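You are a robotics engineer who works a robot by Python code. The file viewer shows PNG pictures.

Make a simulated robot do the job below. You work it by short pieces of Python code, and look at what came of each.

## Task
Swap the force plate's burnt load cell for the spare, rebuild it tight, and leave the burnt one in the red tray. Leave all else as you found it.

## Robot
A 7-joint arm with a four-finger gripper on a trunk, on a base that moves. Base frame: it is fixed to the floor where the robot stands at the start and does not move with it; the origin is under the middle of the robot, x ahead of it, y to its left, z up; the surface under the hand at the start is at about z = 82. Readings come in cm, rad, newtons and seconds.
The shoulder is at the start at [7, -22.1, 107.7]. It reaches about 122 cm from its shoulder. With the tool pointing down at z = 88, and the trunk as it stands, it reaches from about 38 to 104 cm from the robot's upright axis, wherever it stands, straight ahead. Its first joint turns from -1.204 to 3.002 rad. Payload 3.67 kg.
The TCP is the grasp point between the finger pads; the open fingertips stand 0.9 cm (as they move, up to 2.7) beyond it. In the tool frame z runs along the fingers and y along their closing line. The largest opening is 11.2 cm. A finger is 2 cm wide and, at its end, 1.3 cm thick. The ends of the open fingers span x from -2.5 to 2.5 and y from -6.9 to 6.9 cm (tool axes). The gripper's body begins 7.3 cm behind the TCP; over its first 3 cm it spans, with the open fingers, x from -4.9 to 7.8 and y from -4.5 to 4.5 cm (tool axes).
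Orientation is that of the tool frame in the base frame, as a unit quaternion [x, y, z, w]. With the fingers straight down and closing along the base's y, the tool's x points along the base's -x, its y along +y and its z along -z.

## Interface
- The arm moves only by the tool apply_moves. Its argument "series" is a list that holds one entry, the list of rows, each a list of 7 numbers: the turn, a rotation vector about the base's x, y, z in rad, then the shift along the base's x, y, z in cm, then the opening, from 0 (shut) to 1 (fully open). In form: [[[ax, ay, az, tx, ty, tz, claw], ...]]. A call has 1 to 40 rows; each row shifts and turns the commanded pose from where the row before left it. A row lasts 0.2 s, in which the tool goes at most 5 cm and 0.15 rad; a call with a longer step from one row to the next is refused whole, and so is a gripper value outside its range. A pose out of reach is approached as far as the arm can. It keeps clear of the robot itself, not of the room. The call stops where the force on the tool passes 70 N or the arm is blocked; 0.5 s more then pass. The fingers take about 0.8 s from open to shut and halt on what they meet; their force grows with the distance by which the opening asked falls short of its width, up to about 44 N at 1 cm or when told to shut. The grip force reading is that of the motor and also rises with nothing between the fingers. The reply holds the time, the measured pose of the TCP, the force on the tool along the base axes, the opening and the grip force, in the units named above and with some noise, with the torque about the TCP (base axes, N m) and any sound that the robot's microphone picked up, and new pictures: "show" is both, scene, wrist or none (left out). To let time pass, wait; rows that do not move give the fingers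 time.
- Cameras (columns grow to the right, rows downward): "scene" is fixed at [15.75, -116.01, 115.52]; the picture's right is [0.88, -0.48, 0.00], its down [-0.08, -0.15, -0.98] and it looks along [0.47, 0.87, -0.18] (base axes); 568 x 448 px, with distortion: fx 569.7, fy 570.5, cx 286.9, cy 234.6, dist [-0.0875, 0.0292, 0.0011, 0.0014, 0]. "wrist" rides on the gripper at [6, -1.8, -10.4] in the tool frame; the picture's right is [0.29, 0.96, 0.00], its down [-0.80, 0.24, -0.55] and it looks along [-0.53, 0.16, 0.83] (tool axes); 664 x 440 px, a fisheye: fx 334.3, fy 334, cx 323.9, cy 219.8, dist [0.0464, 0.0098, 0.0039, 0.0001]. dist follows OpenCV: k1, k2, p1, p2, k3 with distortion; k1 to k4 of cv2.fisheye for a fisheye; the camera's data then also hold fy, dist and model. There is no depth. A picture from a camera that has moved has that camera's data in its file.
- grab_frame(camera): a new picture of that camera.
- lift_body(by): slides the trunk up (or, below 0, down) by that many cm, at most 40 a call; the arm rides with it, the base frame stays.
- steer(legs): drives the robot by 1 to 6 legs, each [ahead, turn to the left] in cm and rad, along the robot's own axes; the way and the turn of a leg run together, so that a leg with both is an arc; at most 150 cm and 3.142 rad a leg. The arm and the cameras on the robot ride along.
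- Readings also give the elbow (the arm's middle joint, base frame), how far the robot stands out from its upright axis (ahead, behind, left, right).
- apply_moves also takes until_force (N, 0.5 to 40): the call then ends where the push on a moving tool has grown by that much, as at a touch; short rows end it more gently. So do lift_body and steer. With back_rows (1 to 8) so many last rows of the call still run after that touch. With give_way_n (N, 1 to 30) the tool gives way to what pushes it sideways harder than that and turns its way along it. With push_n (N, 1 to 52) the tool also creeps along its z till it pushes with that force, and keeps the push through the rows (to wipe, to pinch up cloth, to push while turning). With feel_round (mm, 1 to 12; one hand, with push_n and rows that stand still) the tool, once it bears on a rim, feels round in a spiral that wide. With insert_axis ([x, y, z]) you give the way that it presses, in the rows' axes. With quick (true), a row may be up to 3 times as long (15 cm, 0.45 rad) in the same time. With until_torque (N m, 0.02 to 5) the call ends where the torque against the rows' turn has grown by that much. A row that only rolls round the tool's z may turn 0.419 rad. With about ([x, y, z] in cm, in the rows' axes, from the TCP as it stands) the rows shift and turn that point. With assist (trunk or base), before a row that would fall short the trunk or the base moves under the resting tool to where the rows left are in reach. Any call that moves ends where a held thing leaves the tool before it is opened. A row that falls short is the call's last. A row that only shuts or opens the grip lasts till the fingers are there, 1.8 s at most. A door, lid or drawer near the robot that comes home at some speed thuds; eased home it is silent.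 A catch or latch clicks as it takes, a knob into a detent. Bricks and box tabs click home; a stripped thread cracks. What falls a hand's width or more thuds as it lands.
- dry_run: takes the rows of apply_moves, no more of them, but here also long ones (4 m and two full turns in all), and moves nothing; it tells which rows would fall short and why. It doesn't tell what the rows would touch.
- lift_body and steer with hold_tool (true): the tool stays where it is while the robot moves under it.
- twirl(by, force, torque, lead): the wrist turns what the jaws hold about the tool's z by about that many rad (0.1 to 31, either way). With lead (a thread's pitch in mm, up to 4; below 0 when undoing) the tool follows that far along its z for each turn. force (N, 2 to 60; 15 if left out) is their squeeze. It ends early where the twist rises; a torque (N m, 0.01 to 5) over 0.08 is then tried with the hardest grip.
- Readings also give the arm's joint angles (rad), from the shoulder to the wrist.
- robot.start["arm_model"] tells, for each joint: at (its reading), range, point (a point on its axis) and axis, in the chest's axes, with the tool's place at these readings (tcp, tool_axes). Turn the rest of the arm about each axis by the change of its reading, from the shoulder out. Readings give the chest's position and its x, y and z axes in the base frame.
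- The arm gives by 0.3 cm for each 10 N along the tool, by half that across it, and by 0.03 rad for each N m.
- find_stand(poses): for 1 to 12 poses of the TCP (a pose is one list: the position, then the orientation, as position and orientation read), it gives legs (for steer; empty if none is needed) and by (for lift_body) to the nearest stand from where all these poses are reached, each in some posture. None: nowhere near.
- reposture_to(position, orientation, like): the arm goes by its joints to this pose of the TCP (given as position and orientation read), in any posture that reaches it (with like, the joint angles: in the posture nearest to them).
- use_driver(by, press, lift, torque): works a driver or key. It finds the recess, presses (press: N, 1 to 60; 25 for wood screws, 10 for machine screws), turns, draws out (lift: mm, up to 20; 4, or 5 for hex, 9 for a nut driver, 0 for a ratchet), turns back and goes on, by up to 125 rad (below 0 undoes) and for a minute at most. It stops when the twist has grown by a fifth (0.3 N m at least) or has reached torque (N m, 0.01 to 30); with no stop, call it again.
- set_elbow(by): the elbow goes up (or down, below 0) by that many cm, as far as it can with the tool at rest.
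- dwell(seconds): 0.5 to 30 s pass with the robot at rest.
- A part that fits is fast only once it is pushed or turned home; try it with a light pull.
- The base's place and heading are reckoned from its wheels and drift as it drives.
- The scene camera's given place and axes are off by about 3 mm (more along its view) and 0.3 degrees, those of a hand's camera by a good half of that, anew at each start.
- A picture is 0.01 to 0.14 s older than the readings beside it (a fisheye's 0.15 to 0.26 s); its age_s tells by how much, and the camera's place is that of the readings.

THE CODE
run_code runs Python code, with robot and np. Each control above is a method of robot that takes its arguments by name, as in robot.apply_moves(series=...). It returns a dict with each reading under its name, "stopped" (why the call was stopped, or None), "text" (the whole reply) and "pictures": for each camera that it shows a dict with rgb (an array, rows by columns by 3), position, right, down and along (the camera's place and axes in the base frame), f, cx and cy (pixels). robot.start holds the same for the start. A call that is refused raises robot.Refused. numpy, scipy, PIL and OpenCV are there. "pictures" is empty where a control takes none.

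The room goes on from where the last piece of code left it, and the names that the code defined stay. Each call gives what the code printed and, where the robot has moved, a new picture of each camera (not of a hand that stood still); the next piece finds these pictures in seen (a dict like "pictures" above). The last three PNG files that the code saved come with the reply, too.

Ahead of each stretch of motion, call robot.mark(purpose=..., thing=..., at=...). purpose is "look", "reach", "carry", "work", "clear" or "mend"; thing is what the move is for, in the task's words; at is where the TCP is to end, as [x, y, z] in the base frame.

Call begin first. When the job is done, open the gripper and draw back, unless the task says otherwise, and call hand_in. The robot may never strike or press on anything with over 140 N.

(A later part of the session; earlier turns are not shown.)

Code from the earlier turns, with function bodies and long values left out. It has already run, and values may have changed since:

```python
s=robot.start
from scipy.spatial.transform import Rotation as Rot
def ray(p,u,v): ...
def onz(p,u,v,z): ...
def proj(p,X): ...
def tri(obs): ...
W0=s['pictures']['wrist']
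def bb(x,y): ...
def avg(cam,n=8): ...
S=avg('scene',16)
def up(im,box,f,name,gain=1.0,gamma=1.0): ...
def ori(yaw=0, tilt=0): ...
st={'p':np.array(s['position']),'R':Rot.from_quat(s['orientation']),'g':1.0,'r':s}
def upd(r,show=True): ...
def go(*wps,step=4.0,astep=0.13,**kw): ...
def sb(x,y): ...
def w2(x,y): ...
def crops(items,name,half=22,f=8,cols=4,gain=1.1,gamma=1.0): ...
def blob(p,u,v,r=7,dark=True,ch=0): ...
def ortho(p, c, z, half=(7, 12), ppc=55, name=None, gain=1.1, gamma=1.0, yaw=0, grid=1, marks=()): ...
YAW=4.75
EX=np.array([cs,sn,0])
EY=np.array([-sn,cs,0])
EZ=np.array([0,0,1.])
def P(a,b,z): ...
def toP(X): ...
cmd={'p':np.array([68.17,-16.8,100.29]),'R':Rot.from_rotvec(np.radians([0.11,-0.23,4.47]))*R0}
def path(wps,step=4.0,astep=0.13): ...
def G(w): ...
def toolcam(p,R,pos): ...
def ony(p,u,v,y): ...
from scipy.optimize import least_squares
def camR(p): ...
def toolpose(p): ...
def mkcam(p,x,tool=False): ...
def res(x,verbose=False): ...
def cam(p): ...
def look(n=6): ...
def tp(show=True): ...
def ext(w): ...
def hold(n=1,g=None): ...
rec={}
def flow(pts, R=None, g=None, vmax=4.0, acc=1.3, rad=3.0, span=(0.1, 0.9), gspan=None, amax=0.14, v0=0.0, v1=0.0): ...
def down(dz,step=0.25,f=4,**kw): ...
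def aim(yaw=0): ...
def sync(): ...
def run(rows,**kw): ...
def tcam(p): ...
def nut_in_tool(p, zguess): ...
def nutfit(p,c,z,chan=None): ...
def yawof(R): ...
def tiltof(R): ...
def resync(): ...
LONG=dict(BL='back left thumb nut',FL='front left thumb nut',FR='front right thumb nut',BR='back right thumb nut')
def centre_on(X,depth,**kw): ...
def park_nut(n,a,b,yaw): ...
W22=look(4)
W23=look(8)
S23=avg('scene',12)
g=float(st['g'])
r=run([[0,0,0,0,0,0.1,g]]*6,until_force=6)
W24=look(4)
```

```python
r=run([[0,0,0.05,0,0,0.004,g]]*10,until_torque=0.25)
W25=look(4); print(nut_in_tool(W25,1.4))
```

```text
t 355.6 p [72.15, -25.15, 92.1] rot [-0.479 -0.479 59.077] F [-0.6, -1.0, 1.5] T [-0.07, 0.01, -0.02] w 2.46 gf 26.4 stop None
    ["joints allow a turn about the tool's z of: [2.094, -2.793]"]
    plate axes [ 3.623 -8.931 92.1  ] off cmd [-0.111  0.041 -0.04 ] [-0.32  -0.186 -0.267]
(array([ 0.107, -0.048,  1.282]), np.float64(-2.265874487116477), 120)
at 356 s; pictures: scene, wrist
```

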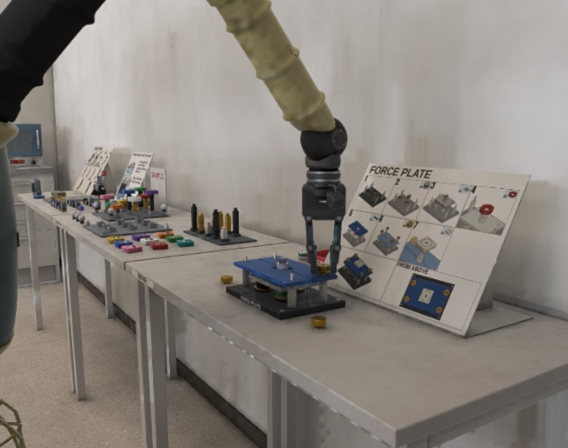

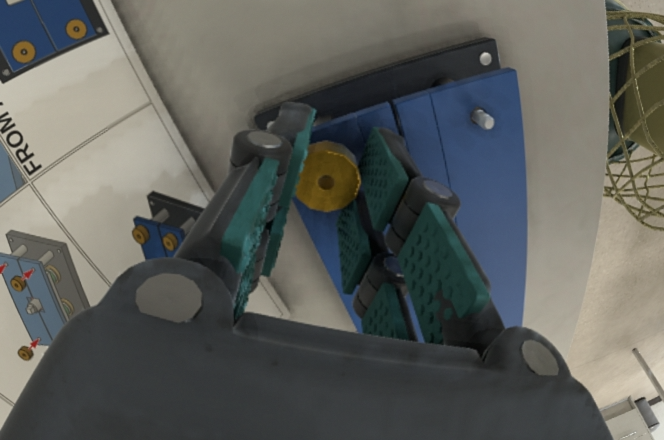

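```python
r=run([[0,0,0.14,0,0,0.006,g]]*7,until_torque=0.25)
if not r['stopped']:
    r=run([[0,0,0,0,0,0.1,g]]*6,until_force=6)
W26=look(4); print(nut_in_tool(W26,1.4))
```

```text
t 357.4 p [72.26, -25.14, 92.03] rot [ -0.     -0.955 115.319] F [-0.1, 0.9, 0.0] T [0.01, 0.03, 0.0] w 2.46 gf 26.2 stop None
    ["joints allow a turn about the tool's z of: [3.142, -1.745]"]
    plate axes [ 3.733 -8.93  92.03 ] off cmd [-0.001  0.051 -0.152] [ 0.23  -0.307 -0.172]
t 358.8 p [72.05, -25.16, 92.49] rot [ -0.136  -0.954 115.064] F [3.2, -0.6, -1.5] T [0.03, -0.09, -0.04] w 2.46 gf 26.3 stop None
    ["joints allow a turn about the tool's z of: [3.142, -1.745]"]
    plate axes [ 3.522 -8.932 92.49 ] off cmd [-0.211  0.031 -0.292] [ 0.169 -0.403 -0.428]
(array([-0.044, -0.011,  1.517]), np.float64(-3.9822819234194853), 120)
at 359 s; pictures: scene, wrist
```

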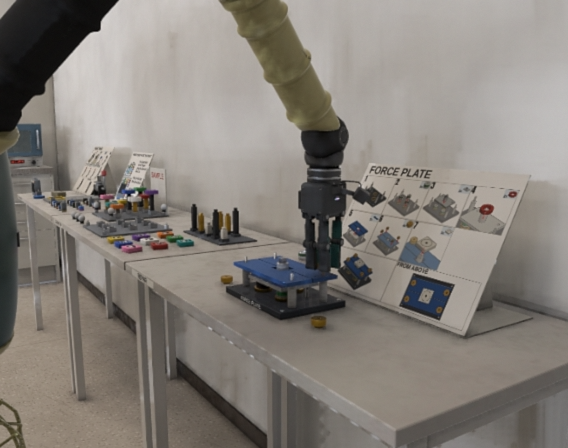

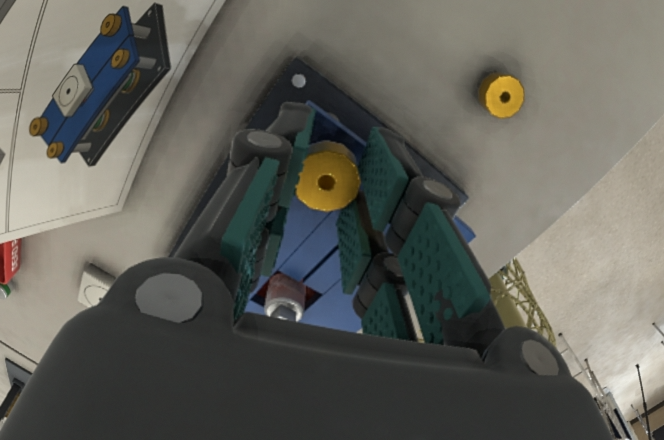

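```python
robot.mark(purpose='carry',thing=LONG['BR'],at=list(P(3.6,-17.5,85.3)))
r=run([[0,0,0,0.02,0,0.3,g]]*2+[[0,0,0,0,0,0.4,g]]*2,until_force=8)
assert not r['stopped']
p=cmd['p'].copy()
run(flow([p+[0,0,1.3],P(3.6,-17.5,p[2]+1.3),P(3.6,-17.5,85.9)],R=aim(95),span=(0.0,0.95),rad=3))
r=down(1.3,f=3)
rec['BR_table']=dict(cmd=cmd['p'].copy(),R=cmd['R'],meas=st['p'].copy())
print(r['joint angles'],r['elbow'])
```

```text
t 360.0 p [72.11, -25.24, 93.95] rot [ -0.     -0.818 115.065] F [-0.3, -0.1, 0.0] T [-0.01, 0.03, 0.01] w 2.46 gf 26.8 stop None
    ["joints allow a turn about the tool's z of: [3.142, -1.745]"]
    plate axes [ 3.576 -9.017 93.95 ] off cmd [-0.191 -0.049 -0.232] [ 0.134 -0.245 -0.427]
t 361.9 p [72.52, -33.73, 85.87] rot [-0.261 -0.13  99.332] F [-0.4, 0.0, -0.9] T [0.01, -0.02, -0.03] w 2.46 gf 26.3 stop None
    ["joints allow a turn about the tool's z of: [4.014, -1.92]"]
    plate axes [  3.281 -17.512  85.87 ] off cmd [-0.317 -0.038 -0.03 ] [-0.06  -0.249 -0.418]
t 363.4 p [72.55, -33.51, 85.27] rot [-0.261 -0.    99.406] F [0.8, 0.5, 0.2] T [0.0, -0.04, 0.01] w 2.46 gf 26.3 stop stopped in row 5: the force on the tool changed by as much as was asked; the commanded pose now lies on the row's line, as far along as the tool got
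    ["joints allow a turn about the tool's z of: [4.014, -1.92]", "stopped in row 5: the force on the tool changed by as much as was asked; the commanded pose now lies on the row's line, as far along as the tool got"]
    plate axes [  3.329 -17.295  85.27 ] off cmd [-0.287  0.182  0.   ] [-0.148 -0.175 -0.344]
[2.447, 0.405, 0.117, 1.838, -0.628, -0.695, -1.401] [40.28, -42.32, 142.33]
at 363 s; pictures: scene, wrist
```

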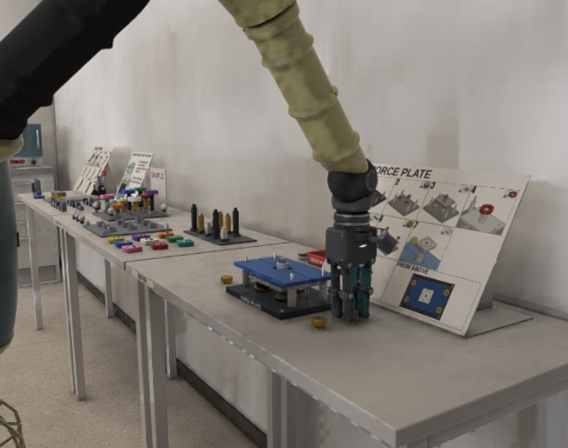

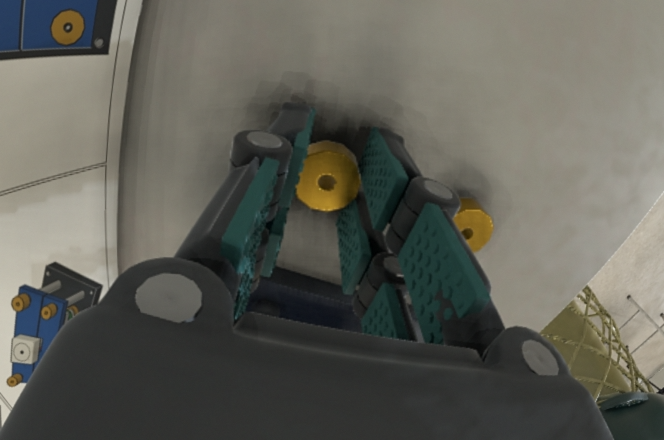

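```python
# fit the scene camera's mount to the points known from the wrist camera
Sp={'pad':(P(0,0,91.4),sb(567,131)),'FL':(P(-3.6,8.8,90.35),sb(235,128)),'BL':(P(3.6,8.8,90.35),sb(497,97)),'BR':(P(3.6,-8.8,90.35),sb(930,238)),'FR':(P(-3.6,-8.8,90.35),sb(648,282)),
    'scrFR':(P(-6.6,-10.3,83.25),sb(558,637)),'scrBR':(P(6.6,-10.3,83.25),sb(1072,537))}
print('screw',toP([60.369,-6.825,83.187]))
def scam(p,x):
    M=(Rot.from_rotvec(x[3:6])*camR(p)).as_matrix(); q=dict(p); q['position']=np.array(p['position'])+x[:3]; q['right'],q['down'],q['along']=M.T; return q
def rs(x): return np.concatenate([x[:3]/0.3*0.3,x[3:]/np.radians(0.3)*0.3]+[proj(scam(S,x),X)[0]-np.array(uv) for X,uv in Sp.values()])
fs=least_squares(rs,np.zeros(6)); XS=fs.x; print(XS[:3],np.degrees(XS[3:]),rs(XS)[6:].round(1))
SC=scam(S,XS)
def onplane(p,u,v,axis,val):
    d=ray(p,u,v); o=toP(p['position']); dd=np.array([d@EX,d@EY,d[2]]); return o+dd*(val-o[axis])/dd[axis]
print('cover corner',onplane(SC,*sb(590,395),0,-5.7),onplane(SC,*sb(590,428),0,-5.7),onplane(SC,*sb(127,205),0,-5.7),onplane(SC,*sb(127,228),0,-5.7))
for A in (3.5,4,4.5,5): print(A,onplane(SC,*sb(560,462),0,-A),onplane(SC,*sb(560,435),0,-A),onplane(SC,*sb(262,305),0,-A),onplane(SC,*sb(262,333),0,-A))
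print('base',onplane(SC,*sb(545,715),2,82.05),onplane(SC,*sb(57,465),2,82.05),onplane(SC,*sb(1127,597),2,82.05))
S27=avg('scene',12); up(S27['rgb'],(110,240,420,448),4,'a.png',1.2,0.9)
ortho(cam(W0),P(-14,20,0),82.05,half=(9,22),ppc=30,name='b.png',yaw=YAW,grid=2);
ortho(SC,P(-14,0,0),82.05,half=(9,22),ppc=30,name='c.png',yaw=YAW,grid=2);
```

```text
screw [-6.6   10.307 83.187]
[-0.373 -0.563 -0.089] [ 0.036 -0.05   0.316] [-0.2  0.   0.2 -0.2 -0.1 -0.4 -0.5 -0.7 -0.2 -0.8  0.6  1.   0.2  0.9]
cover corner [-5.7   -9.916 88.333] [-5.7   -9.915 87.638] [-5.7   10.417 88.404] [-5.7   10.437 87.841]
3.5 [-3.5   -5.293 85.493] [-3.5   -5.294 86.092] [-3.5    7.844 86.213] [-3.5    7.861 85.53 ]
4 [-4.    -6.082 85.755] [-4.    -6.084 86.35 ] [-4.     6.94  86.469] [-4.     6.956 85.792]
4.5 [-4.5   -6.872 86.018] [-4.5   -6.873 86.607] [-4.5    6.035 86.725] [-4.5    6.052 86.054]
5 [-5.    -7.661 86.28 ] [-5.    -7.663 86.864] [-5.     5.13  86.981] [-5.     5.147 86.316]
base [ -7.347 -10.78   82.05 ] [-7.238 11.317 82.05 ] [  7.661 -10.869  82.05 ]
at 363 s; pictures: a.png, b.png, c.png
```

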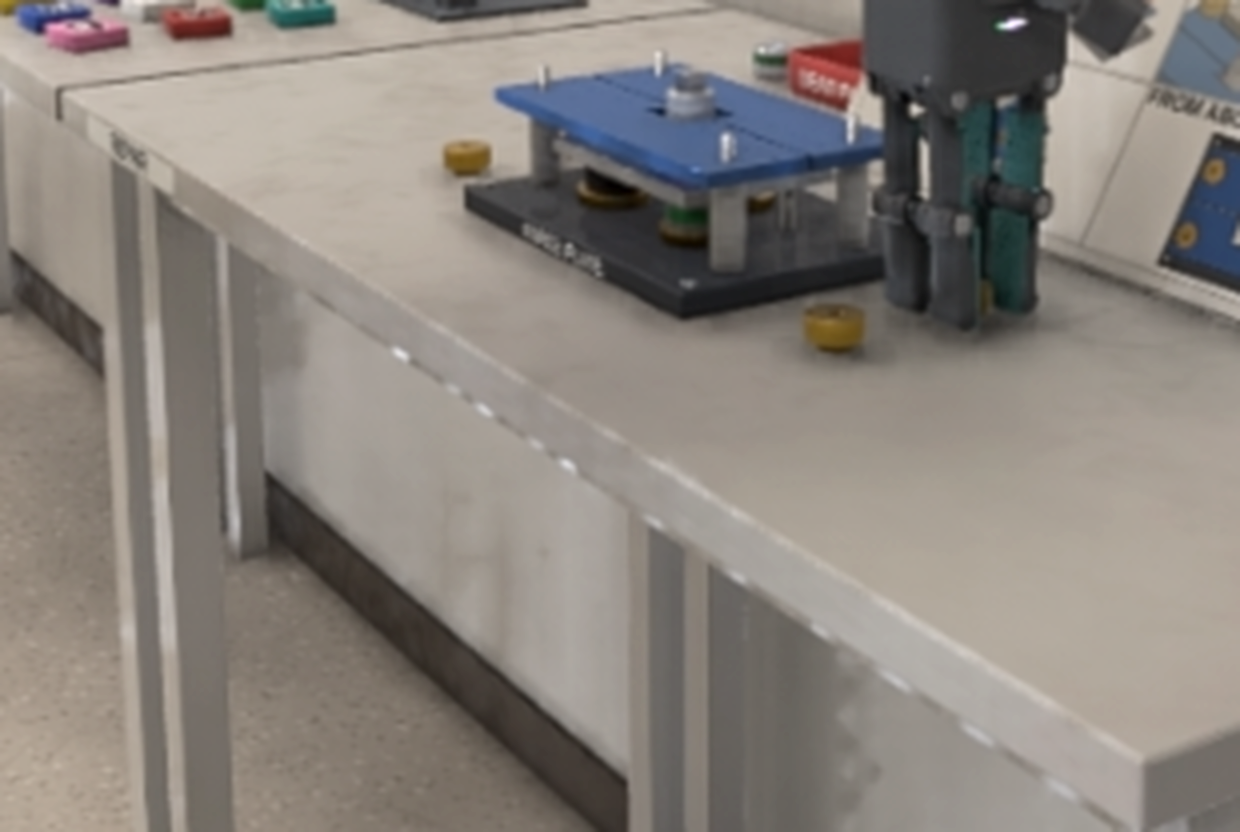

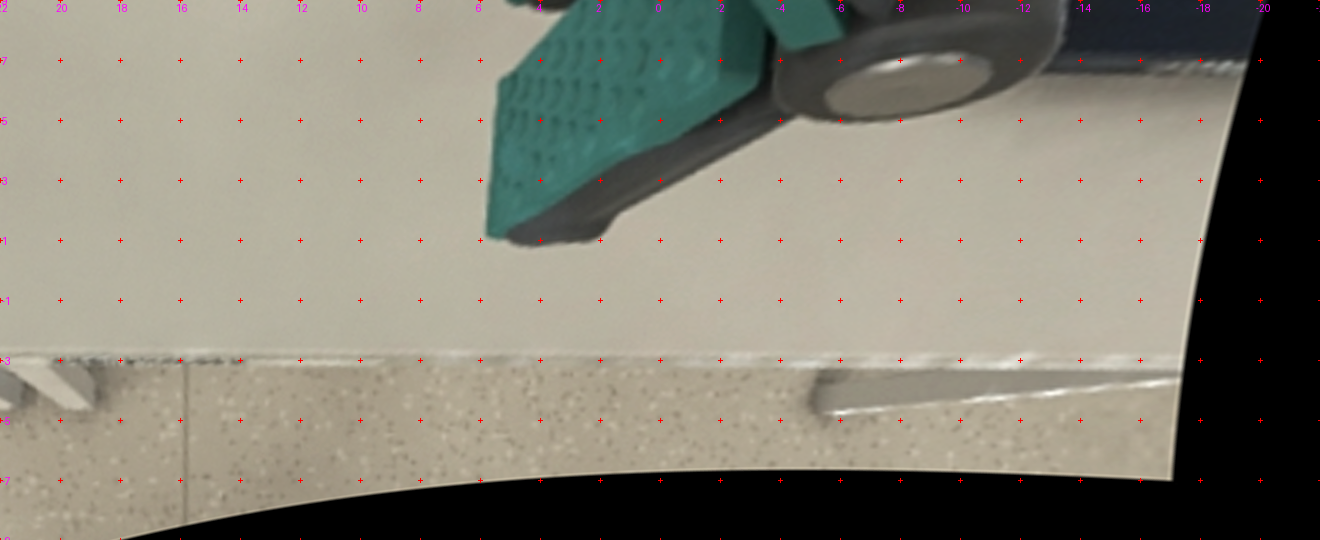

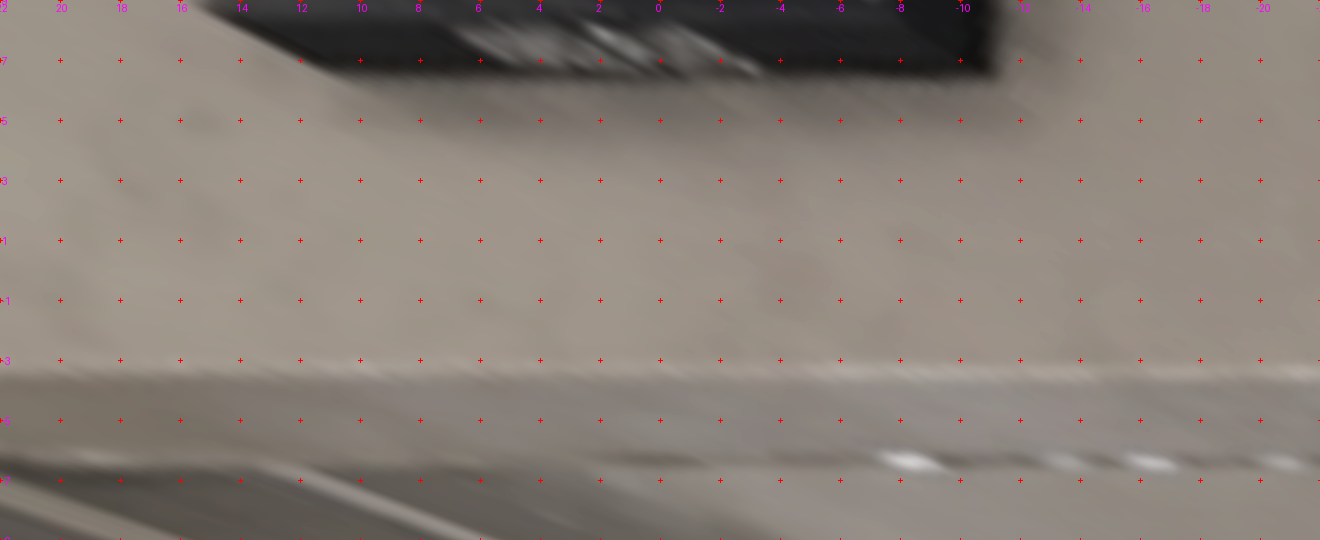

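```python
RH=Rot.from_matrix(np.array([-EY,-EZ,EX]).T)
print((RH*cmd['R'].inv()).as_rotvec(degrees=True))
g_save=st['g']; st['g']=G(3.7)
rows=flow([cmd['p']+[0,0,11],P(-14,-6,97),P(-11.5,0,88.2)],R=RH,g=G(2.0),span=(0.18,0.92),rad=6,amax=0.12)
st['g']=g_save
print(len(rows))
d=robot.dry_run(series=[rows]); print(d)
ex=[[0,0,0,*(4.3*EX),0.1],[0,0,0,0,0,2.5,0.1],[0,0,0,*(-13*EX),0.1],[0,0,0,0,0,-8.4,0.1],[0,0,0,*(-2.5*EX),0.1]]
d=robot.dry_run(series=[rows+[[float(x) for x in e] for e in ex]]); print(d)
print(robot.find_stand(poses=[[*P(-7.2,0,88.2),*RH.as_quat()],[*P(-22.5,0,82.4),*RH.as_quat()]]))
```

```text
[ 11.361 -89.304  -3.927]
19
{'stopped': None, 'text': 'would fall short: row 11, 12, 13, 14, 15, 16, 17 (row 11: joint 4 at its end (1 is at the shoulder); short by 0.8 cm and 0.052 rad; the last pose is in reach with the trunk moved by 10.0 cm; with assist the robot looks for a place from which the rows are in reach)', 'would fall short': 'row 11, 12, 13, 14, 15, 16, 17 (row 11: joint 4 at its end (1 is at the shoulder); short by 0.8 cm and 0.052 rad; the last pose is in reach with the trunk moved by 10.0 cm; with assist the robot looks for a place from which the rows are in reach)', 'pictures': {}}
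{'stopped': None, 'text': 'would fall short: row 11, 12, 13, 14, 15, 16, 17, 18, 19, 20, 21, 22, 23, 24 (row 11: joint 4 at its end (1 is at the shoulder); short by 0.8 cm and 0.052 rad; the last pose is in reach with the trunk moved by 10.0 cm; with assist the robot looks for a place from which the rows are in reach)', 'would fall short': 'row 11, 12, 13, 14, 15, 16, 17, 18, 19, 20, 21, 22, 23, 24 (row 11: joint 4 at its end (1 is at the shoulder); short by 0.8 cm and 0.052 rad; the last pose is in reach with the trunk moved by 10.0 cm; with assist the robot looks for a place from which the rows are in reach)', 'pictures': {}}
{'stopped': None, 'text': 'legs: []\nby: 10.0', 'legs': [], 'by': 10.0, 'pictures': {}}
at 363 s; pictures: scene, wrist
```

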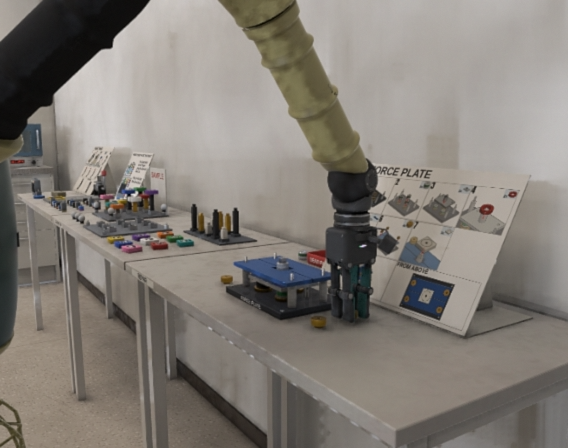

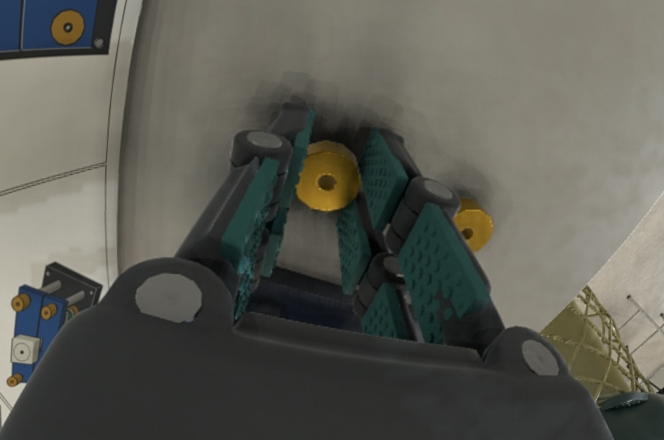

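```python
robot.mark(purpose='clear',thing=LONG['BR'],at=list(cmd['p']+[0,0,14]))
run(hold(1,G(3.7)))
r=robot.lift_body(by=14); upd(r); resync()
rows=flow([P(-13,-5,98),P(-11.5,0,88.2)],R=RH,g=G(2.0),span=(0.03,0.92),rad=6,amax=0.12)
print(len(rows))
d=robot.dry_run(series=[rows+[[float(x) for x in e] for e in ex]]); print(d['text'])
```

```text
t 364.0 p [72.58, -33.55, 85.23] rot [-0.261 -0.    99.406] F [-0.6, 0.1, 0.1] T [-0.03, 0.01, -0.02] w 3.77 gf 0.0 stop None
    ['mean force: [-0.18, -0.17, 0.02]', "joints allow a turn about the tool's z of: [4.014, -1.92]"]
    plate axes [  3.356 -17.337  85.23 ] off cmd [-0.257  0.142 -0.04 ] [-0.148 -0.175 -0.344]
t 366.3 p [72.68, -33.78, 99.23] rot [-0.261 -0.    99.406] F [0.2, -0.3, 0.1] T [0.01, 0.02, 0.0] w 3.77 gf 0.0 stop None
yaw 94.63177807533401 tilt [ 0.159 -0.1  ] [  3.427 -17.444  99.125]
16
would fall short: row 9, 10, 11, 12, 13, 14, 15, 16, 17, 18, 19, 20, 21 (row 9: joint 4 at its end (1 is at the shoulder); short by 2.2 cm and 0.122 rad; another posture of the arm reaches the last pose; with assist the robot looks for a place from which the rows are in reach)
at 366 s; pictures: scene, wrist
```

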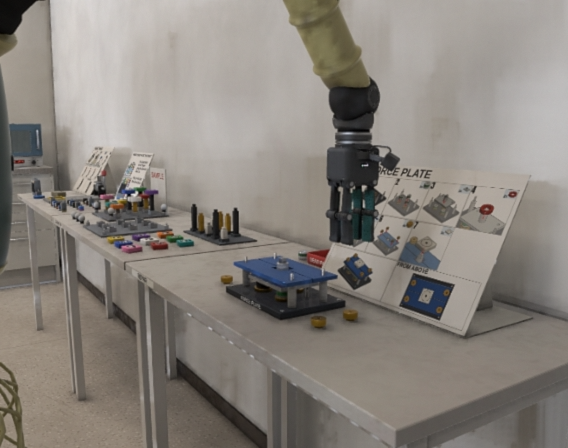

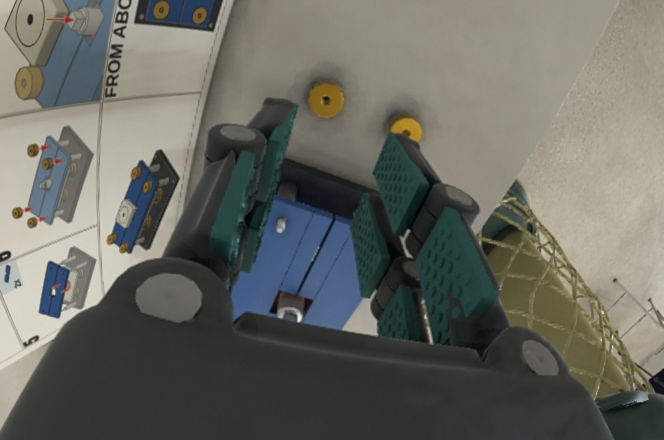

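```python
AM=s['arm_model']
def fk(q,chest=None):
    chest=np.array(st['r']['chest position']) if chest is None else chest
    pts=[np.array(p,float) for p in AM['point']]+[np.array(AM['tcp'],float)]; ax=[np.array(a,float) for a in AM['axis']]; Rt=Rot.identity()
    for i in range(7):
        Ri=Rot.from_rotvec(ax[i]/np.linalg.norm(ax[i])*(q[i]-AM['at'][i]))
        for j in range(i+1,8): pts[j]=pts[i]+Ri.apply(pts[j]-pts[i])
        for j in range(i+1,7): ax[j]=Ri.apply(ax[j])
        Rt=Ri*Rt
    return np.array(pts)+chest,Rt*Rot.from_matrix(np.array(AM['tool_axes']).T)
q=np.array(st['r']['joint angles']); pts,Rt=fk(q); print(pts,st['p'])
for j4 in (2.2,2.3,2.4,2.46,2.513):
    q2=q.copy(); q2[3]=j4; pp,_=fk(q2); print(j4,np.linalg.norm(pp[5]-pp[1]))
def trace(rows):
    p,R=cmd['p'].copy(),cmd['R']; sh=fk(q)[0][1]
    for i,w in enumerate(rows):
        p=p+w[3:6]; R=Rot.from_rotvec(w[:3])*R; wr=p-22.15*R.apply([0,0,1]); print(i+1,toP(p).round(1),round(np.degrees(np.arccos(-R.apply([0,0,1])[2]))),round(np.linalg.norm(wr-sh),1))
trace(rows+ex)
```

```text
[[  7.    -13.73  121.78 ]
 [  7.    -22.26  121.78 ]
 [ 16.183 -28.453 132.769]
 [ 40.511 -42.491 156.206]
 [ 52.68  -40.541 146.326]
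 [ 72.486 -33.631 121.317]
 [ 72.497 -33.639 115.817]
 [ 72.54  -33.657  99.167]] [ 72.68 -33.78  99.23]
2.2 51.98698295677204
2.3 47.650571615388394
2.4 43.19877579363265
2.46 40.47744040243943
2.513 38.04500706169641
1 [  2.7 -16.9  99.1] 0 65.8
2 [  1.2 -15.8  99. ] 7 61.6
3 [ -0.4 -14.5  98.9] 13 57.3
4 [ -2.  -13.3  98.8] 20 53.0
5 [ -3.7 -12.1  98.6] 27 48.9
6 [ -5.3 -10.9  98.5] 34 45.0
7 [-6.9 -9.6 98.4] 41 41.3
8 [-8.5 -8.4 98.3] 48 38.1
9 [-10.   -7.1  97.9] 54 35.4
10 [-11.3  -5.7  97.1] 61 33.9
11 [-12.1  -4.4  95.9] 68 33.7
12 [-12.3  -3.2  94.2] 75 35.1
13 [-12.2  -2.2  92.5] 82 37.6
14 [-11.9  -1.3  90.7] 89 40.8
15 [-11.6  -0.4  89. ] 90 42.7
16 [-11.5   0.   88.2] 90 43.4
17 [-7.2  0.  88.2] 90 46.2
18 [-7.2  0.  90.7] 90 44.4
19 [-20.2   0.   90.7] 90 36.3
20 [-20.2   0.   82.3] 90 43.7
21 [-22.7   0.   82.3] 90 42.7
at 366 s; pictures: none, as the robot has not moved
```

```python
robot.mark(purpose='reach',thing='front cover half',at=list(P(-11.5,0,88.2)))
r=robot.lift_body(by=13,hold_tool=True); upd(r); resync(); print(r['joint angles'],r['elbow'],r['chest position'])
q=np.array(r['joint angles'])
rows=flow([P(-13,-5,97.5),P(-11.5,0,88.2)],R=RH,g=G(2.0),span=(0.03,0.95),rad=6,amax=0.11)
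print(len(rows)); trace(rows+ex)
d=robot.dry_run(series=[rows+[[float(x) for x in e] for e in ex]]); print(d['text'])
```

```text
t 368.8 p [72.71, -33.76, 99.26] rot [-0.261 -0.    99.406] F [-1.5, -0.7, 1.1] T [0.01, 0.01, -0.01] w 3.77 gf 0.1 stop None
yaw 94.62975334051362 tilt [ 0.157 -0.112] [  3.454 -17.428  99.154]
[2.234, 0.374, 0.103, 1.803, -0.675, -0.51, -1.361] [47.47, -40.93, 162.0] [0.09, -0.03, 134.73]
17
1 [  2.8 -16.9  99.1] 0 67.1
2 [  1.3 -15.8  98.9] 6 63.5
3 [ -0.1 -14.7  98.8] 12 59.7
4 [ -1.6 -13.6  98.6] 18 56.1
5 [ -3.1 -12.5  98.5] 24 52.7
6 [ -4.6 -11.3  98.3] 31 49.5
7 [ -6.1 -10.2  98.2] 37 46.7
8 [-7.6 -9.1 98. ] 43 44.3
9 [-9.1 -7.9 97.8] 49 42.4
10 [-10.4  -6.7  97.4] 55 41.3
11 [-11.5  -5.4  96.5] 61 41.2
12 [-12.1  -4.2  95.3] 68 42.3
13 [-12.3  -3.1  93.8] 74 44.4
14 [-12.1  -2.1  92.1] 80 47.3
15 [-11.9  -1.2  90.5] 86 50.6
16 [-11.6  -0.4  88.9] 90 53.3
17 [-11.5   0.   88.2] 90 54.0
18 [-7.2  0.  88.2] 90 56.3
19 [-7.2  0.  90.7] 90 54.2
20 [-20.2   0.   90.7] 90 47.8
21 [-20.2   0.   82.3] 90 55.7
22 [-22.7   0.   82.3] 90 54.9
would fall short: row 15, 16, 17, 20, 21, 22 (row 15: joint 2, 6 at its end (1 is at the shoulder); short by 1.2 cm and 0.07 rad; another posture of the arm reaches the last pose; with assist the robot looks for a place from which the rows are in reach)
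at 369 s; pictures: scene, wrist
```

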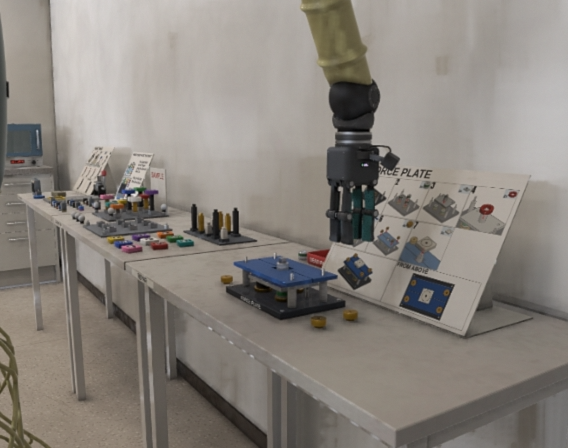

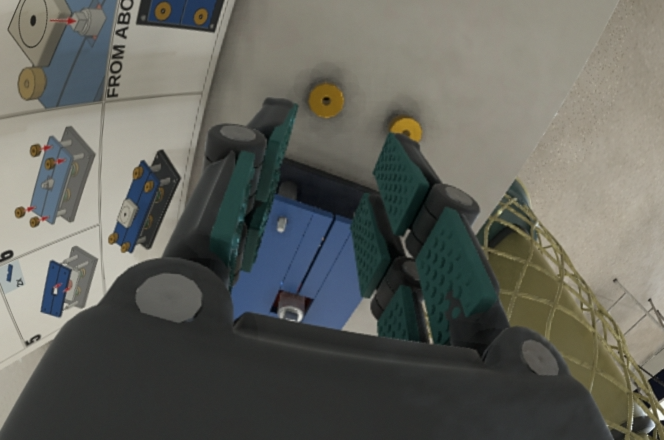

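```python
LIM=np.array(AM['range'])
def ik(p,R,q0,q2=None,w=0.02):
    def rs(q):
        pts,Rt=fk(q); o=[(pts[7]-p),(Rt*R.inv()).as_rotvec()*30,(q-q0)*w]
        if q2 is not None: o.append([(q[1]-q2)*3])
        return np.concatenate(o)
    f=least_squares(rs,np.clip(q0,LIM[:,0]+1e-3,LIM[:,1]-1e-3),bounds=(LIM[:,0],LIM[:,1])); return f.x,np.linalg.norm(rs(f.x)[:6])
for q2 in (0.4,0.6,0.8,1.0):
    print('q2',q2); p,R=cmd['p'].copy(),cmd['R']; qq=q.copy()
    for i,w in enumerate(rows+ex):
        p=p+w[3:6]; R=Rot.from_rotvec(w[:3])*R; qq,e=ik(p,R,qq,q2)
        if i in (0,5,10,13,16,17,19,21): print('  ',i+1,qq.round(2),round(e,2),fk(qq)[0][3].round(0))
```

```text
q2 0.4
   1 [ 2.24  0.4   0.13  1.82 -0.76 -0.52 -1.29] 0.0 [ 47. -42. 162.]
   6 [ 2.27  0.48  0.11  2.26 -2.86 -0.52  0.74] 0.06 [ 45. -46. 162.]
   11 [ 0.13  1.06  2.57  2.43 -2.86 -1.09 -0.62] 7.11 [ 14. -66. 108.]
   14 [ 0.08  1.01  2.57  2.32 -2.86 -0.78 -0.75] 16.39 [ 13. -65. 106.]
   17 [-0.04  0.84  2.57  2.02 -2.86 -0.11 -1.13] 19.93 [  9. -59.  98.]
   18 [ 0.02  0.81  2.57  1.99 -2.86 -0.16 -1.12] 18.54 [ 11. -58.  97.]
   20 [-0.08  0.99  2.57  2.26 -2.86 -0.38 -0.97] 23.17 [  8. -64. 104.]
   22 [-0.49  0.65  2.57  2.13 -1.61  0.73 -2.82] 0.08 [-10. -52.  96.]
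q2 0.6
   1 [ 2.18  0.6   0.33  1.82 -1.1  -0.7  -1.06] 0.0 [ 45. -51. 157.]
   6 [ 2.25  0.6   0.18  2.26 -2.72 -0.57  0.52] 0.0 [ 43. -51. 159.]
   11 [ 0.13  1.06  2.57  2.43 -2.86 -1.08 -0.62] 7.11 [ 14. -67. 108.]
   14 [ 0.08  1.01  2.57  2.32 -2.86 -0.77 -0.75] 16.39 [ 13. -65. 106.]
   17 [-0.04  0.84  2.57  2.03 -2.86 -0.11 -1.13] 19.93 [  9. -59.  98.]
   18 [ 0.02  0.81  2.57  1.99 -2.86 -0.16 -1.12] 18.54 [ 11. -58.  97.]
   20 [-0.08  0.99  2.57  2.26 -2.86 -0.38 -0.97] 23.17 [  8. -65. 104.]
   22 [-0.49  0.66  2.57  2.13 -1.61  0.73 -2.82] 0.02 [-10. -52.  96.]
q2 0.8
   1 [ 2.05  0.8   0.61  1.82 -1.35 -0.92 -0.95] 0.0 [ 42. -58. 150.]
   6 [ 2.18  0.8   0.35  2.26 -2.54 -0.68  0.19] 0.0 [ 39. -59. 153.]
   11 [ 0.13  1.06  2.57  2.43 -2.86 -1.08 -0.62] 7.11 [ 14. -67. 108.]
   14 [ 0.08  1.01  2.57  2.32 -2.86 -0.77 -0.75] 16.39 [ 13. -65. 106.]
   17 [-0.04  0.84  2.57  2.03 -2.86 -0.12 -1.13] 19.93 [  9. -60.  98.]
   18 [ 0.02  0.81  2.57  1.99 -2.86 -0.16 -1.11] 18.54 [ 11. -58.  97.]
   20 [-0.07  0.99  2.57  2.26 -2.86 -0.39 -0.96] 23.17 [  8. -65. 104.]
   22 [-0.33  0.8   2.34  2.13 -1.52  0.93 -2.82] 0.0 [ -3. -58.  98.]
q2 1.0
   1 [ 1.65  1.    1.2   1.82 -1.61 -1.26 -0.91] 0.0 [ 38. -64. 136.]
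   6 [ 2.02  1.    0.61  2.26 -2.42 -0.83 -0.09] 0.0 [ 35. -65. 145.]
   11 [ 0.13  1.06  2.57  2.43 -2.86 -1.08 -0.62] 7.11 [ 14. -67. 108.]
   14 [ 0.08  1.01  2.57  2.32 -2.86 -0.77 -0.75] 16.39 [ 13. -65. 106.]
   17 [-0.04  0.84  2.57  2.03 -2.86 -0.12 -1.13] 19.93 [  9. -60.  99.]
   18 [ 0.02  0.81  2.57  1.99 -2.86 -0.17 -1.11] 18.54 [ 11. -58.  98.]
   20 [-0.07  0.99  2.57  2.27 -2.86 -0.4  -0.95] 23.17 [  8. -65. 105.]
   22 [ 0.3   0.97  1.57  2.13 -1.33  1.38 -2.75] 0.01 [ 17. -63. 104.]
at 369 s; pictures: none, as the robot has not moved
```

```python
RH2=Rot.from_matrix(np.array([EY,EZ,EX]).T)
for nm,RR in (('cam right',RH),('cam left',RH2)):
  for pos in (P(-11.5,0,88.2),P(-7.2,0,88.2),P(-20,0,90.7),P(-20,0,82.4)):
    for q2 in (0.4,0.6,0.8):
        qq,e=ik(pos,RR,np.array([0.8,q2,0.9,2.0,-0.9,1.6,-2.2 if RR is RH else 0.9]),q2,w=0.005)
        print(nm,toP(pos).round(1),qq.round(2),round(e,2),fk(qq)[0][3].round(0))
```

```text
cam right [-11.5   0.   88.2] [ 1.44  0.44  0.37  2.15 -0.59  2.01 -2.22] 0.02 [ 54. -43. 125.]
cam right [-11.5   0.   88.2] [ 1.35  0.6   0.53  2.15 -0.74  1.89 -2.38] 0.0 [ 49. -50. 122.]
cam right [-11.5   0.   88.2] [ 1.14  0.8   0.82  2.15 -0.91  1.69 -2.57] 0.0 [ 41. -58. 117.]
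cam right [-7.2 -0.  88.2] [ 1.49  0.4   0.36  2.1  -0.52  1.95 -2.15] 0.0 [ 55. -41. 128.]
cam right [-7.2 -0.  88.2] [ 1.38  0.6   0.56  2.1  -0.7   1.81 -2.35] 0.0 [ 50. -50. 123.]
cam right [-7.2 -0.  88.2] [ 1.15  0.8   0.89  2.1  -0.87  1.61 -2.56] 0.0 [ 41. -58. 117.]
cam right [-20.   -0.   90.7] [ 1.28  0.65  0.5   2.29 -0.89  2.01 -2.5 ] 0.08 [ 47. -52. 120.]
cam right [-20.   -0.   90.7] [ 1.28  0.65  0.5   2.29 -0.89  2.01 -2.5 ] 0.02 [ 47. -52. 120.]
cam right [-20.   -0.   90.7] [ 1.15  0.8   0.69  2.29 -1.    1.85 -2.62] 0.0 [ 40. -58. 117.]
cam right [-20.   -0.   82.4] [ 1.17  0.59  0.51  2.11 -0.87  2.01 -2.4 ] 0.06 [ 47. -49. 114.]
cam right [-20.   -0.   82.4] [ 1.16  0.6   0.52  2.11 -0.89  2.   -2.42] 0.0 [ 46. -50. 114.]
cam right [-20.   -0.   82.4] [ 0.95  0.8   0.83  2.11 -1.07  1.77 -2.58] 0.0 [ 37. -58. 110.]
cam left [-11.5   0.   88.2] [ 1.44  0.44  0.37  2.15 -0.59  2.01  0.93] 0.02 [ 54. -43. 125.]
cam left [-11.5   0.   88.2] [ 1.35  0.6   0.53  2.15 -0.74  1.89  0.76] 0.0 [ 49. -50. 122.]
cam left [-11.5   0.   88.2] [ 1.14  0.8   0.82  2.15 -0.91  1.69  0.57] 0.0 [ 41. -58. 117.]
cam left [-7.2 -0.  88.2] [ 1.49  0.4   0.36  2.1  -0.52  1.95  0.99] 0.0 [ 55. -41. 128.]
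cam left [-7.2 -0.  88.2] [ 1.38  0.6   0.56  2.1  -0.7   1.81  0.79] 0.0 [ 50. -50. 123.]
cam left [-7.2 -0.  88.2] [ 1.15  0.8   0.89  2.1  -0.87  1.61  0.58] 0.0 [ 41. -58. 117.]
cam left [-20.   -0.   90.7] [ 1.28  0.65  0.5   2.29 -0.89  2.01  0.64] 0.08 [ 47. -52. 120.]
cam left [-20.   -0.   90.7] [ 1.28  0.65  0.5   2.29 -0.89  2.01  0.64] 0.02 [ 47. -52. 120.]
cam left [-20.   -0.   90.7] [ 1.15  0.8   0.69  2.29 -1.    1.85  0.52] 0.0 [ 40. -58. 117.]
cam left [-20.   -0.   82.4] [ 1.17  0.59  0.51  2.11 -0.87  2.01  0.74] 0.06 [ 47. -49. 114.]
cam left [-20.   -0.   82.4] [ 1.16  0.6   0.52  2.11 -0.89  2.    0.73] 0.0 [ 46. -50. 114.]
cam left [-20.   -0.   82.4] [ 0.95  0.8   0.83  2.11 -1.07  1.77  0.56] 0.0 [ 37. -58. 110.]
at 369 s; pictures: none, as the robot has not moved
```

```python
tgt=P(-13,0,92)
qt,e=ik(tgt,RH,np.array([1.14,0.85,0.82,2.15,-0.91,1.69,-2.57]),0.85,w=0.005); print(qt,e)
for t in np.linspace(0,1,13):
    pts,Rt=fk(q+(qt-q)*t); tip=pts[7]+2.7*Rt.apply([0,0,1])
    print(round(t,2),'tip',toP(tip).round(1),'wrist',toP(pts[5]).round(1),'cam',toP(pts[7]+Rt.apply([9,-2,-10.4])).round(1),'elbow',pts[3].round(0))
```

```text
[ 1.16   0.85   0.841  2.247 -0.921  1.686 -2.63 ] 1.0570119005470118e-07
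0.0 tip [  3.4 -17.3  96.4] wrist [  3.4 -17.3 121.3] cam [  6.1 -26.1 109.6] elbow [ 48. -41. 162.]
0.08 tip [  3.1 -12.   91.1] wrist [  1.  -15.3 115.6] cam [  5.8 -22.1 103.3] elbow [ 49. -43. 158.]
0.17 tip [ 2.3 -6.7 87. ] wrist [ -1.9 -13.3 110.6] cam [  4.9 -18.   98.2] elbow [ 50. -44. 154.]
0.25 tip [ 1.3 -1.7 84.3] wrist [ -5.1 -11.3 106.3] cam [  3.5 -14.   94.3] elbow [ 51. -46. 149.]
0.33 tip [ 0.3  2.7 82.8] wrist [ -8.5  -9.4 102.6] cam [  1.7 -10.5  91.7] elbow [ 51. -48. 145.]
0.42 tip [-0.8  6.3 82.3] wrist [-12.   -7.6  99.6] cam [-0.4 -7.7 90.1] elbow [ 51. -49. 141.]
0.5 tip [-1.7  8.8 82.7] wrist [-15.5  -6.   97.1] cam [-2.7 -5.7 89.5] elbow [ 51. -51. 137.]
0.58 tip [-2.6 10.2 83.8] wrist [-19.1  -4.5  95.2] cam [-5.3 -4.6 89.4] elbow [ 50. -52. 133.]
0.67 tip [-3.5 10.3 85.3] wrist [-22.6  -3.2  93.8] cam [-8.2 -4.3 89.9] elbow [ 48. -54. 130.]
0.75 tip [-4.6  9.3 87. ] wrist [-25.9  -2.1  92.8] cam [-11.4  -4.8  90.7] elbow [ 46. -55. 126.]
0.83 tip [-6.   7.1 88.8] wrist [-29.2  -1.2  92.2] cam [-15.   -5.9  91.7] elbow [ 44. -57. 123.]
0.92 tip [-7.8  3.9 90.5] wrist [-32.2  -0.5  92. ] cam [-19.   -7.3  92.8] elbow [ 42. -58. 120.]
1.0 tip [-10.3  -0.   92. ] wrist [-35.2  -0.   92. ] cam [-23.4  -9.   94. ] elbow [ 39. -59. 118.]
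at 369 s; pictures: none, as the robot has not moved
```

```python
def curve(keys,n):
    # smooth curve through (pos,R) keys, starting from the commanded pose
    from scipy.interpolate import CubicSpline
    from scipy.spatial.transform import RotationSpline
    Ps=np.array([cmd['p']]+[k[0] for k in keys]); Rs=Rot.concatenate([cmd['R']]+[k[1] for k in keys])
    d=[max(np.linalg.norm(Ps[i+1]-Ps[i])/4,np.linalg.norm((Rs[i+1]*Rs[i].inv()).as_rotvec())/0.12) for i in range(len(keys))]
    T=np.concatenate([[0],np.cumsum(d)]); u=np.linspace(0,1,n+1); u=0.6*u+0.4*(3*u**2-2*u**3); t=u*T[-1]
    X=CubicSpline(T,Ps,bc_type='natural')(t); Q=RotationSpline(T,Rs)(t)
    return X,Q
def torows(X,Q,g0,g1):
    n=len(X)-1
    return [[float(x) for x in [*(Q[i+1]*Q[i].inv()).as_rotvec(),*(X[i+1]-X[i]),g0+(g1-g0)*(i+1)/n]] for i in range(n)]
def pitched(pitch,yaw=0): return Rot.from_euler('z',yaw,degrees=True)*Rot.from_rotvec(-EY*np.radians(pitch))*aim(90)
exf=[[float(x) for x in e] for e in ex]
for b,yw in [(-5,0),(-5,20),(0,35),(5,20),(5,0),(-15,0),(-5,-20),(-15,-20),(-15,25)]:
    X,Q=curve([(P(-9,b,97.5),pitched(50,yw)),(P(-11.5,0,88.2),RH)],24)
    rw=torows(X,Q,st['g'],G(2))
    print(b,yw,robot.dry_run(series=[rw+exf])['text'][:170])
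```

```text
-5 0 would fall short: row 22, 23, 24, 27, 28, 29 (row 22: joint 2, 6 at its end (1 is at the shoulder); short by 0.3 cm and 0.017 rad; another posture of the arm reaches the 
-5 20 every row is in reach
0 35 every row is in reach
5 20 every row is in reach
5 0 would fall short: row 22, 23, 24, 27, 28, 29 (row 22: joint 2, 6 at its end (1 is at the shoulder); short by 0.4 cm and 0.017 rad; another posture of the arm reaches the 
-15 0 every row is in reach
-5 -20 would fall short: row 23, 24, 27, 28, 29 (row 23: joint 2, 6 at its end (1 is at the shoulder); short by 0.8 cm and 0.052 rad; another posture of the arm reaches the last
-15 -20 would fall short: row 23, 24, 27, 28, 29 (row 23: joint 2, 6 at its end (1 is at the shoulder); short by 1.5 cm and 0.052 rad; another posture of the arm reaches the last
-15 25 every row is in reach
at 369 s; pictures: scene, wrist
```

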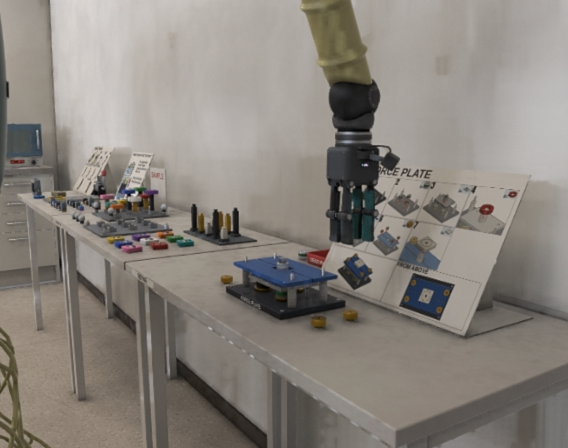

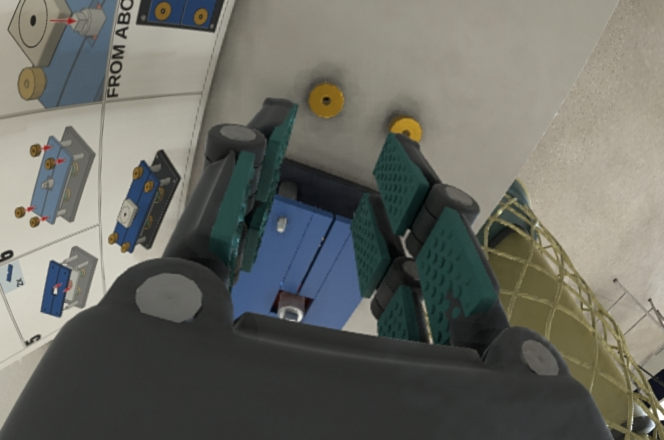

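```python
X,Q=curve([(P(-9,-5,97.5),pitched(50,20)),(P(-12,0,88.3),RH)],24)
for x,R in list(zip(X,Q))[::3]: print(toP(x+2.7*R.apply([0,0,1])).round(1),end=' ')
rw=torows(X,Q,st['g'],G(2))
t=robot.dry_run(series=[rw+exf])['text']; print(t)
assert t.startswith('every')
robot.mark(purpose='reach',thing='front cover half',at=list(P(-7.2,0,88.2)))
r=run(rw); print(r['joint angles'],r['elbow'])
W28=look(6); up(W28['rgb'],(0,0,664,440),2,'a.png',1.1)
S28=avg('scene',10); up(S28['rgb'],(130,220,330,340),6,'b.png',1.2,0.85)
```

```text
[  3.5 -17.4  96.5] [  1.3 -14.9  96.6] [ -1.4 -11.6  96.8] [-4.2 -8.1 96.7] [-6.6 -5.  96.1] [-8.  -2.7 94.5] [-8.7 -1.4 92.3] [-9.1 -0.6 90.1] [-9.3 -0.  88.3] every row is in reach
t 374.1 p [55.73, -17.66, 88.47] rot [-66.826 -72.697  72.697] F [-0.2, 0.2, 0.8] T [-0.02, 0.03, -0.01] w 2.03 gf 0.1 stop None
    ["joints allow a turn about the tool's z of: [5.76, -0.698]"]
    plate axes [-12.12   -0.107  88.47 ] off cmd [-0.111 -0.116  0.17 ] [ 0.11   0.119 -0.05 ]
[1.433, 0.45, 0.375, 2.161, -0.611, 2.011, -2.227] [53.29, -43.66, 125.02]
at 374 s; pictures: scene, wrist, a.png, b.png
```

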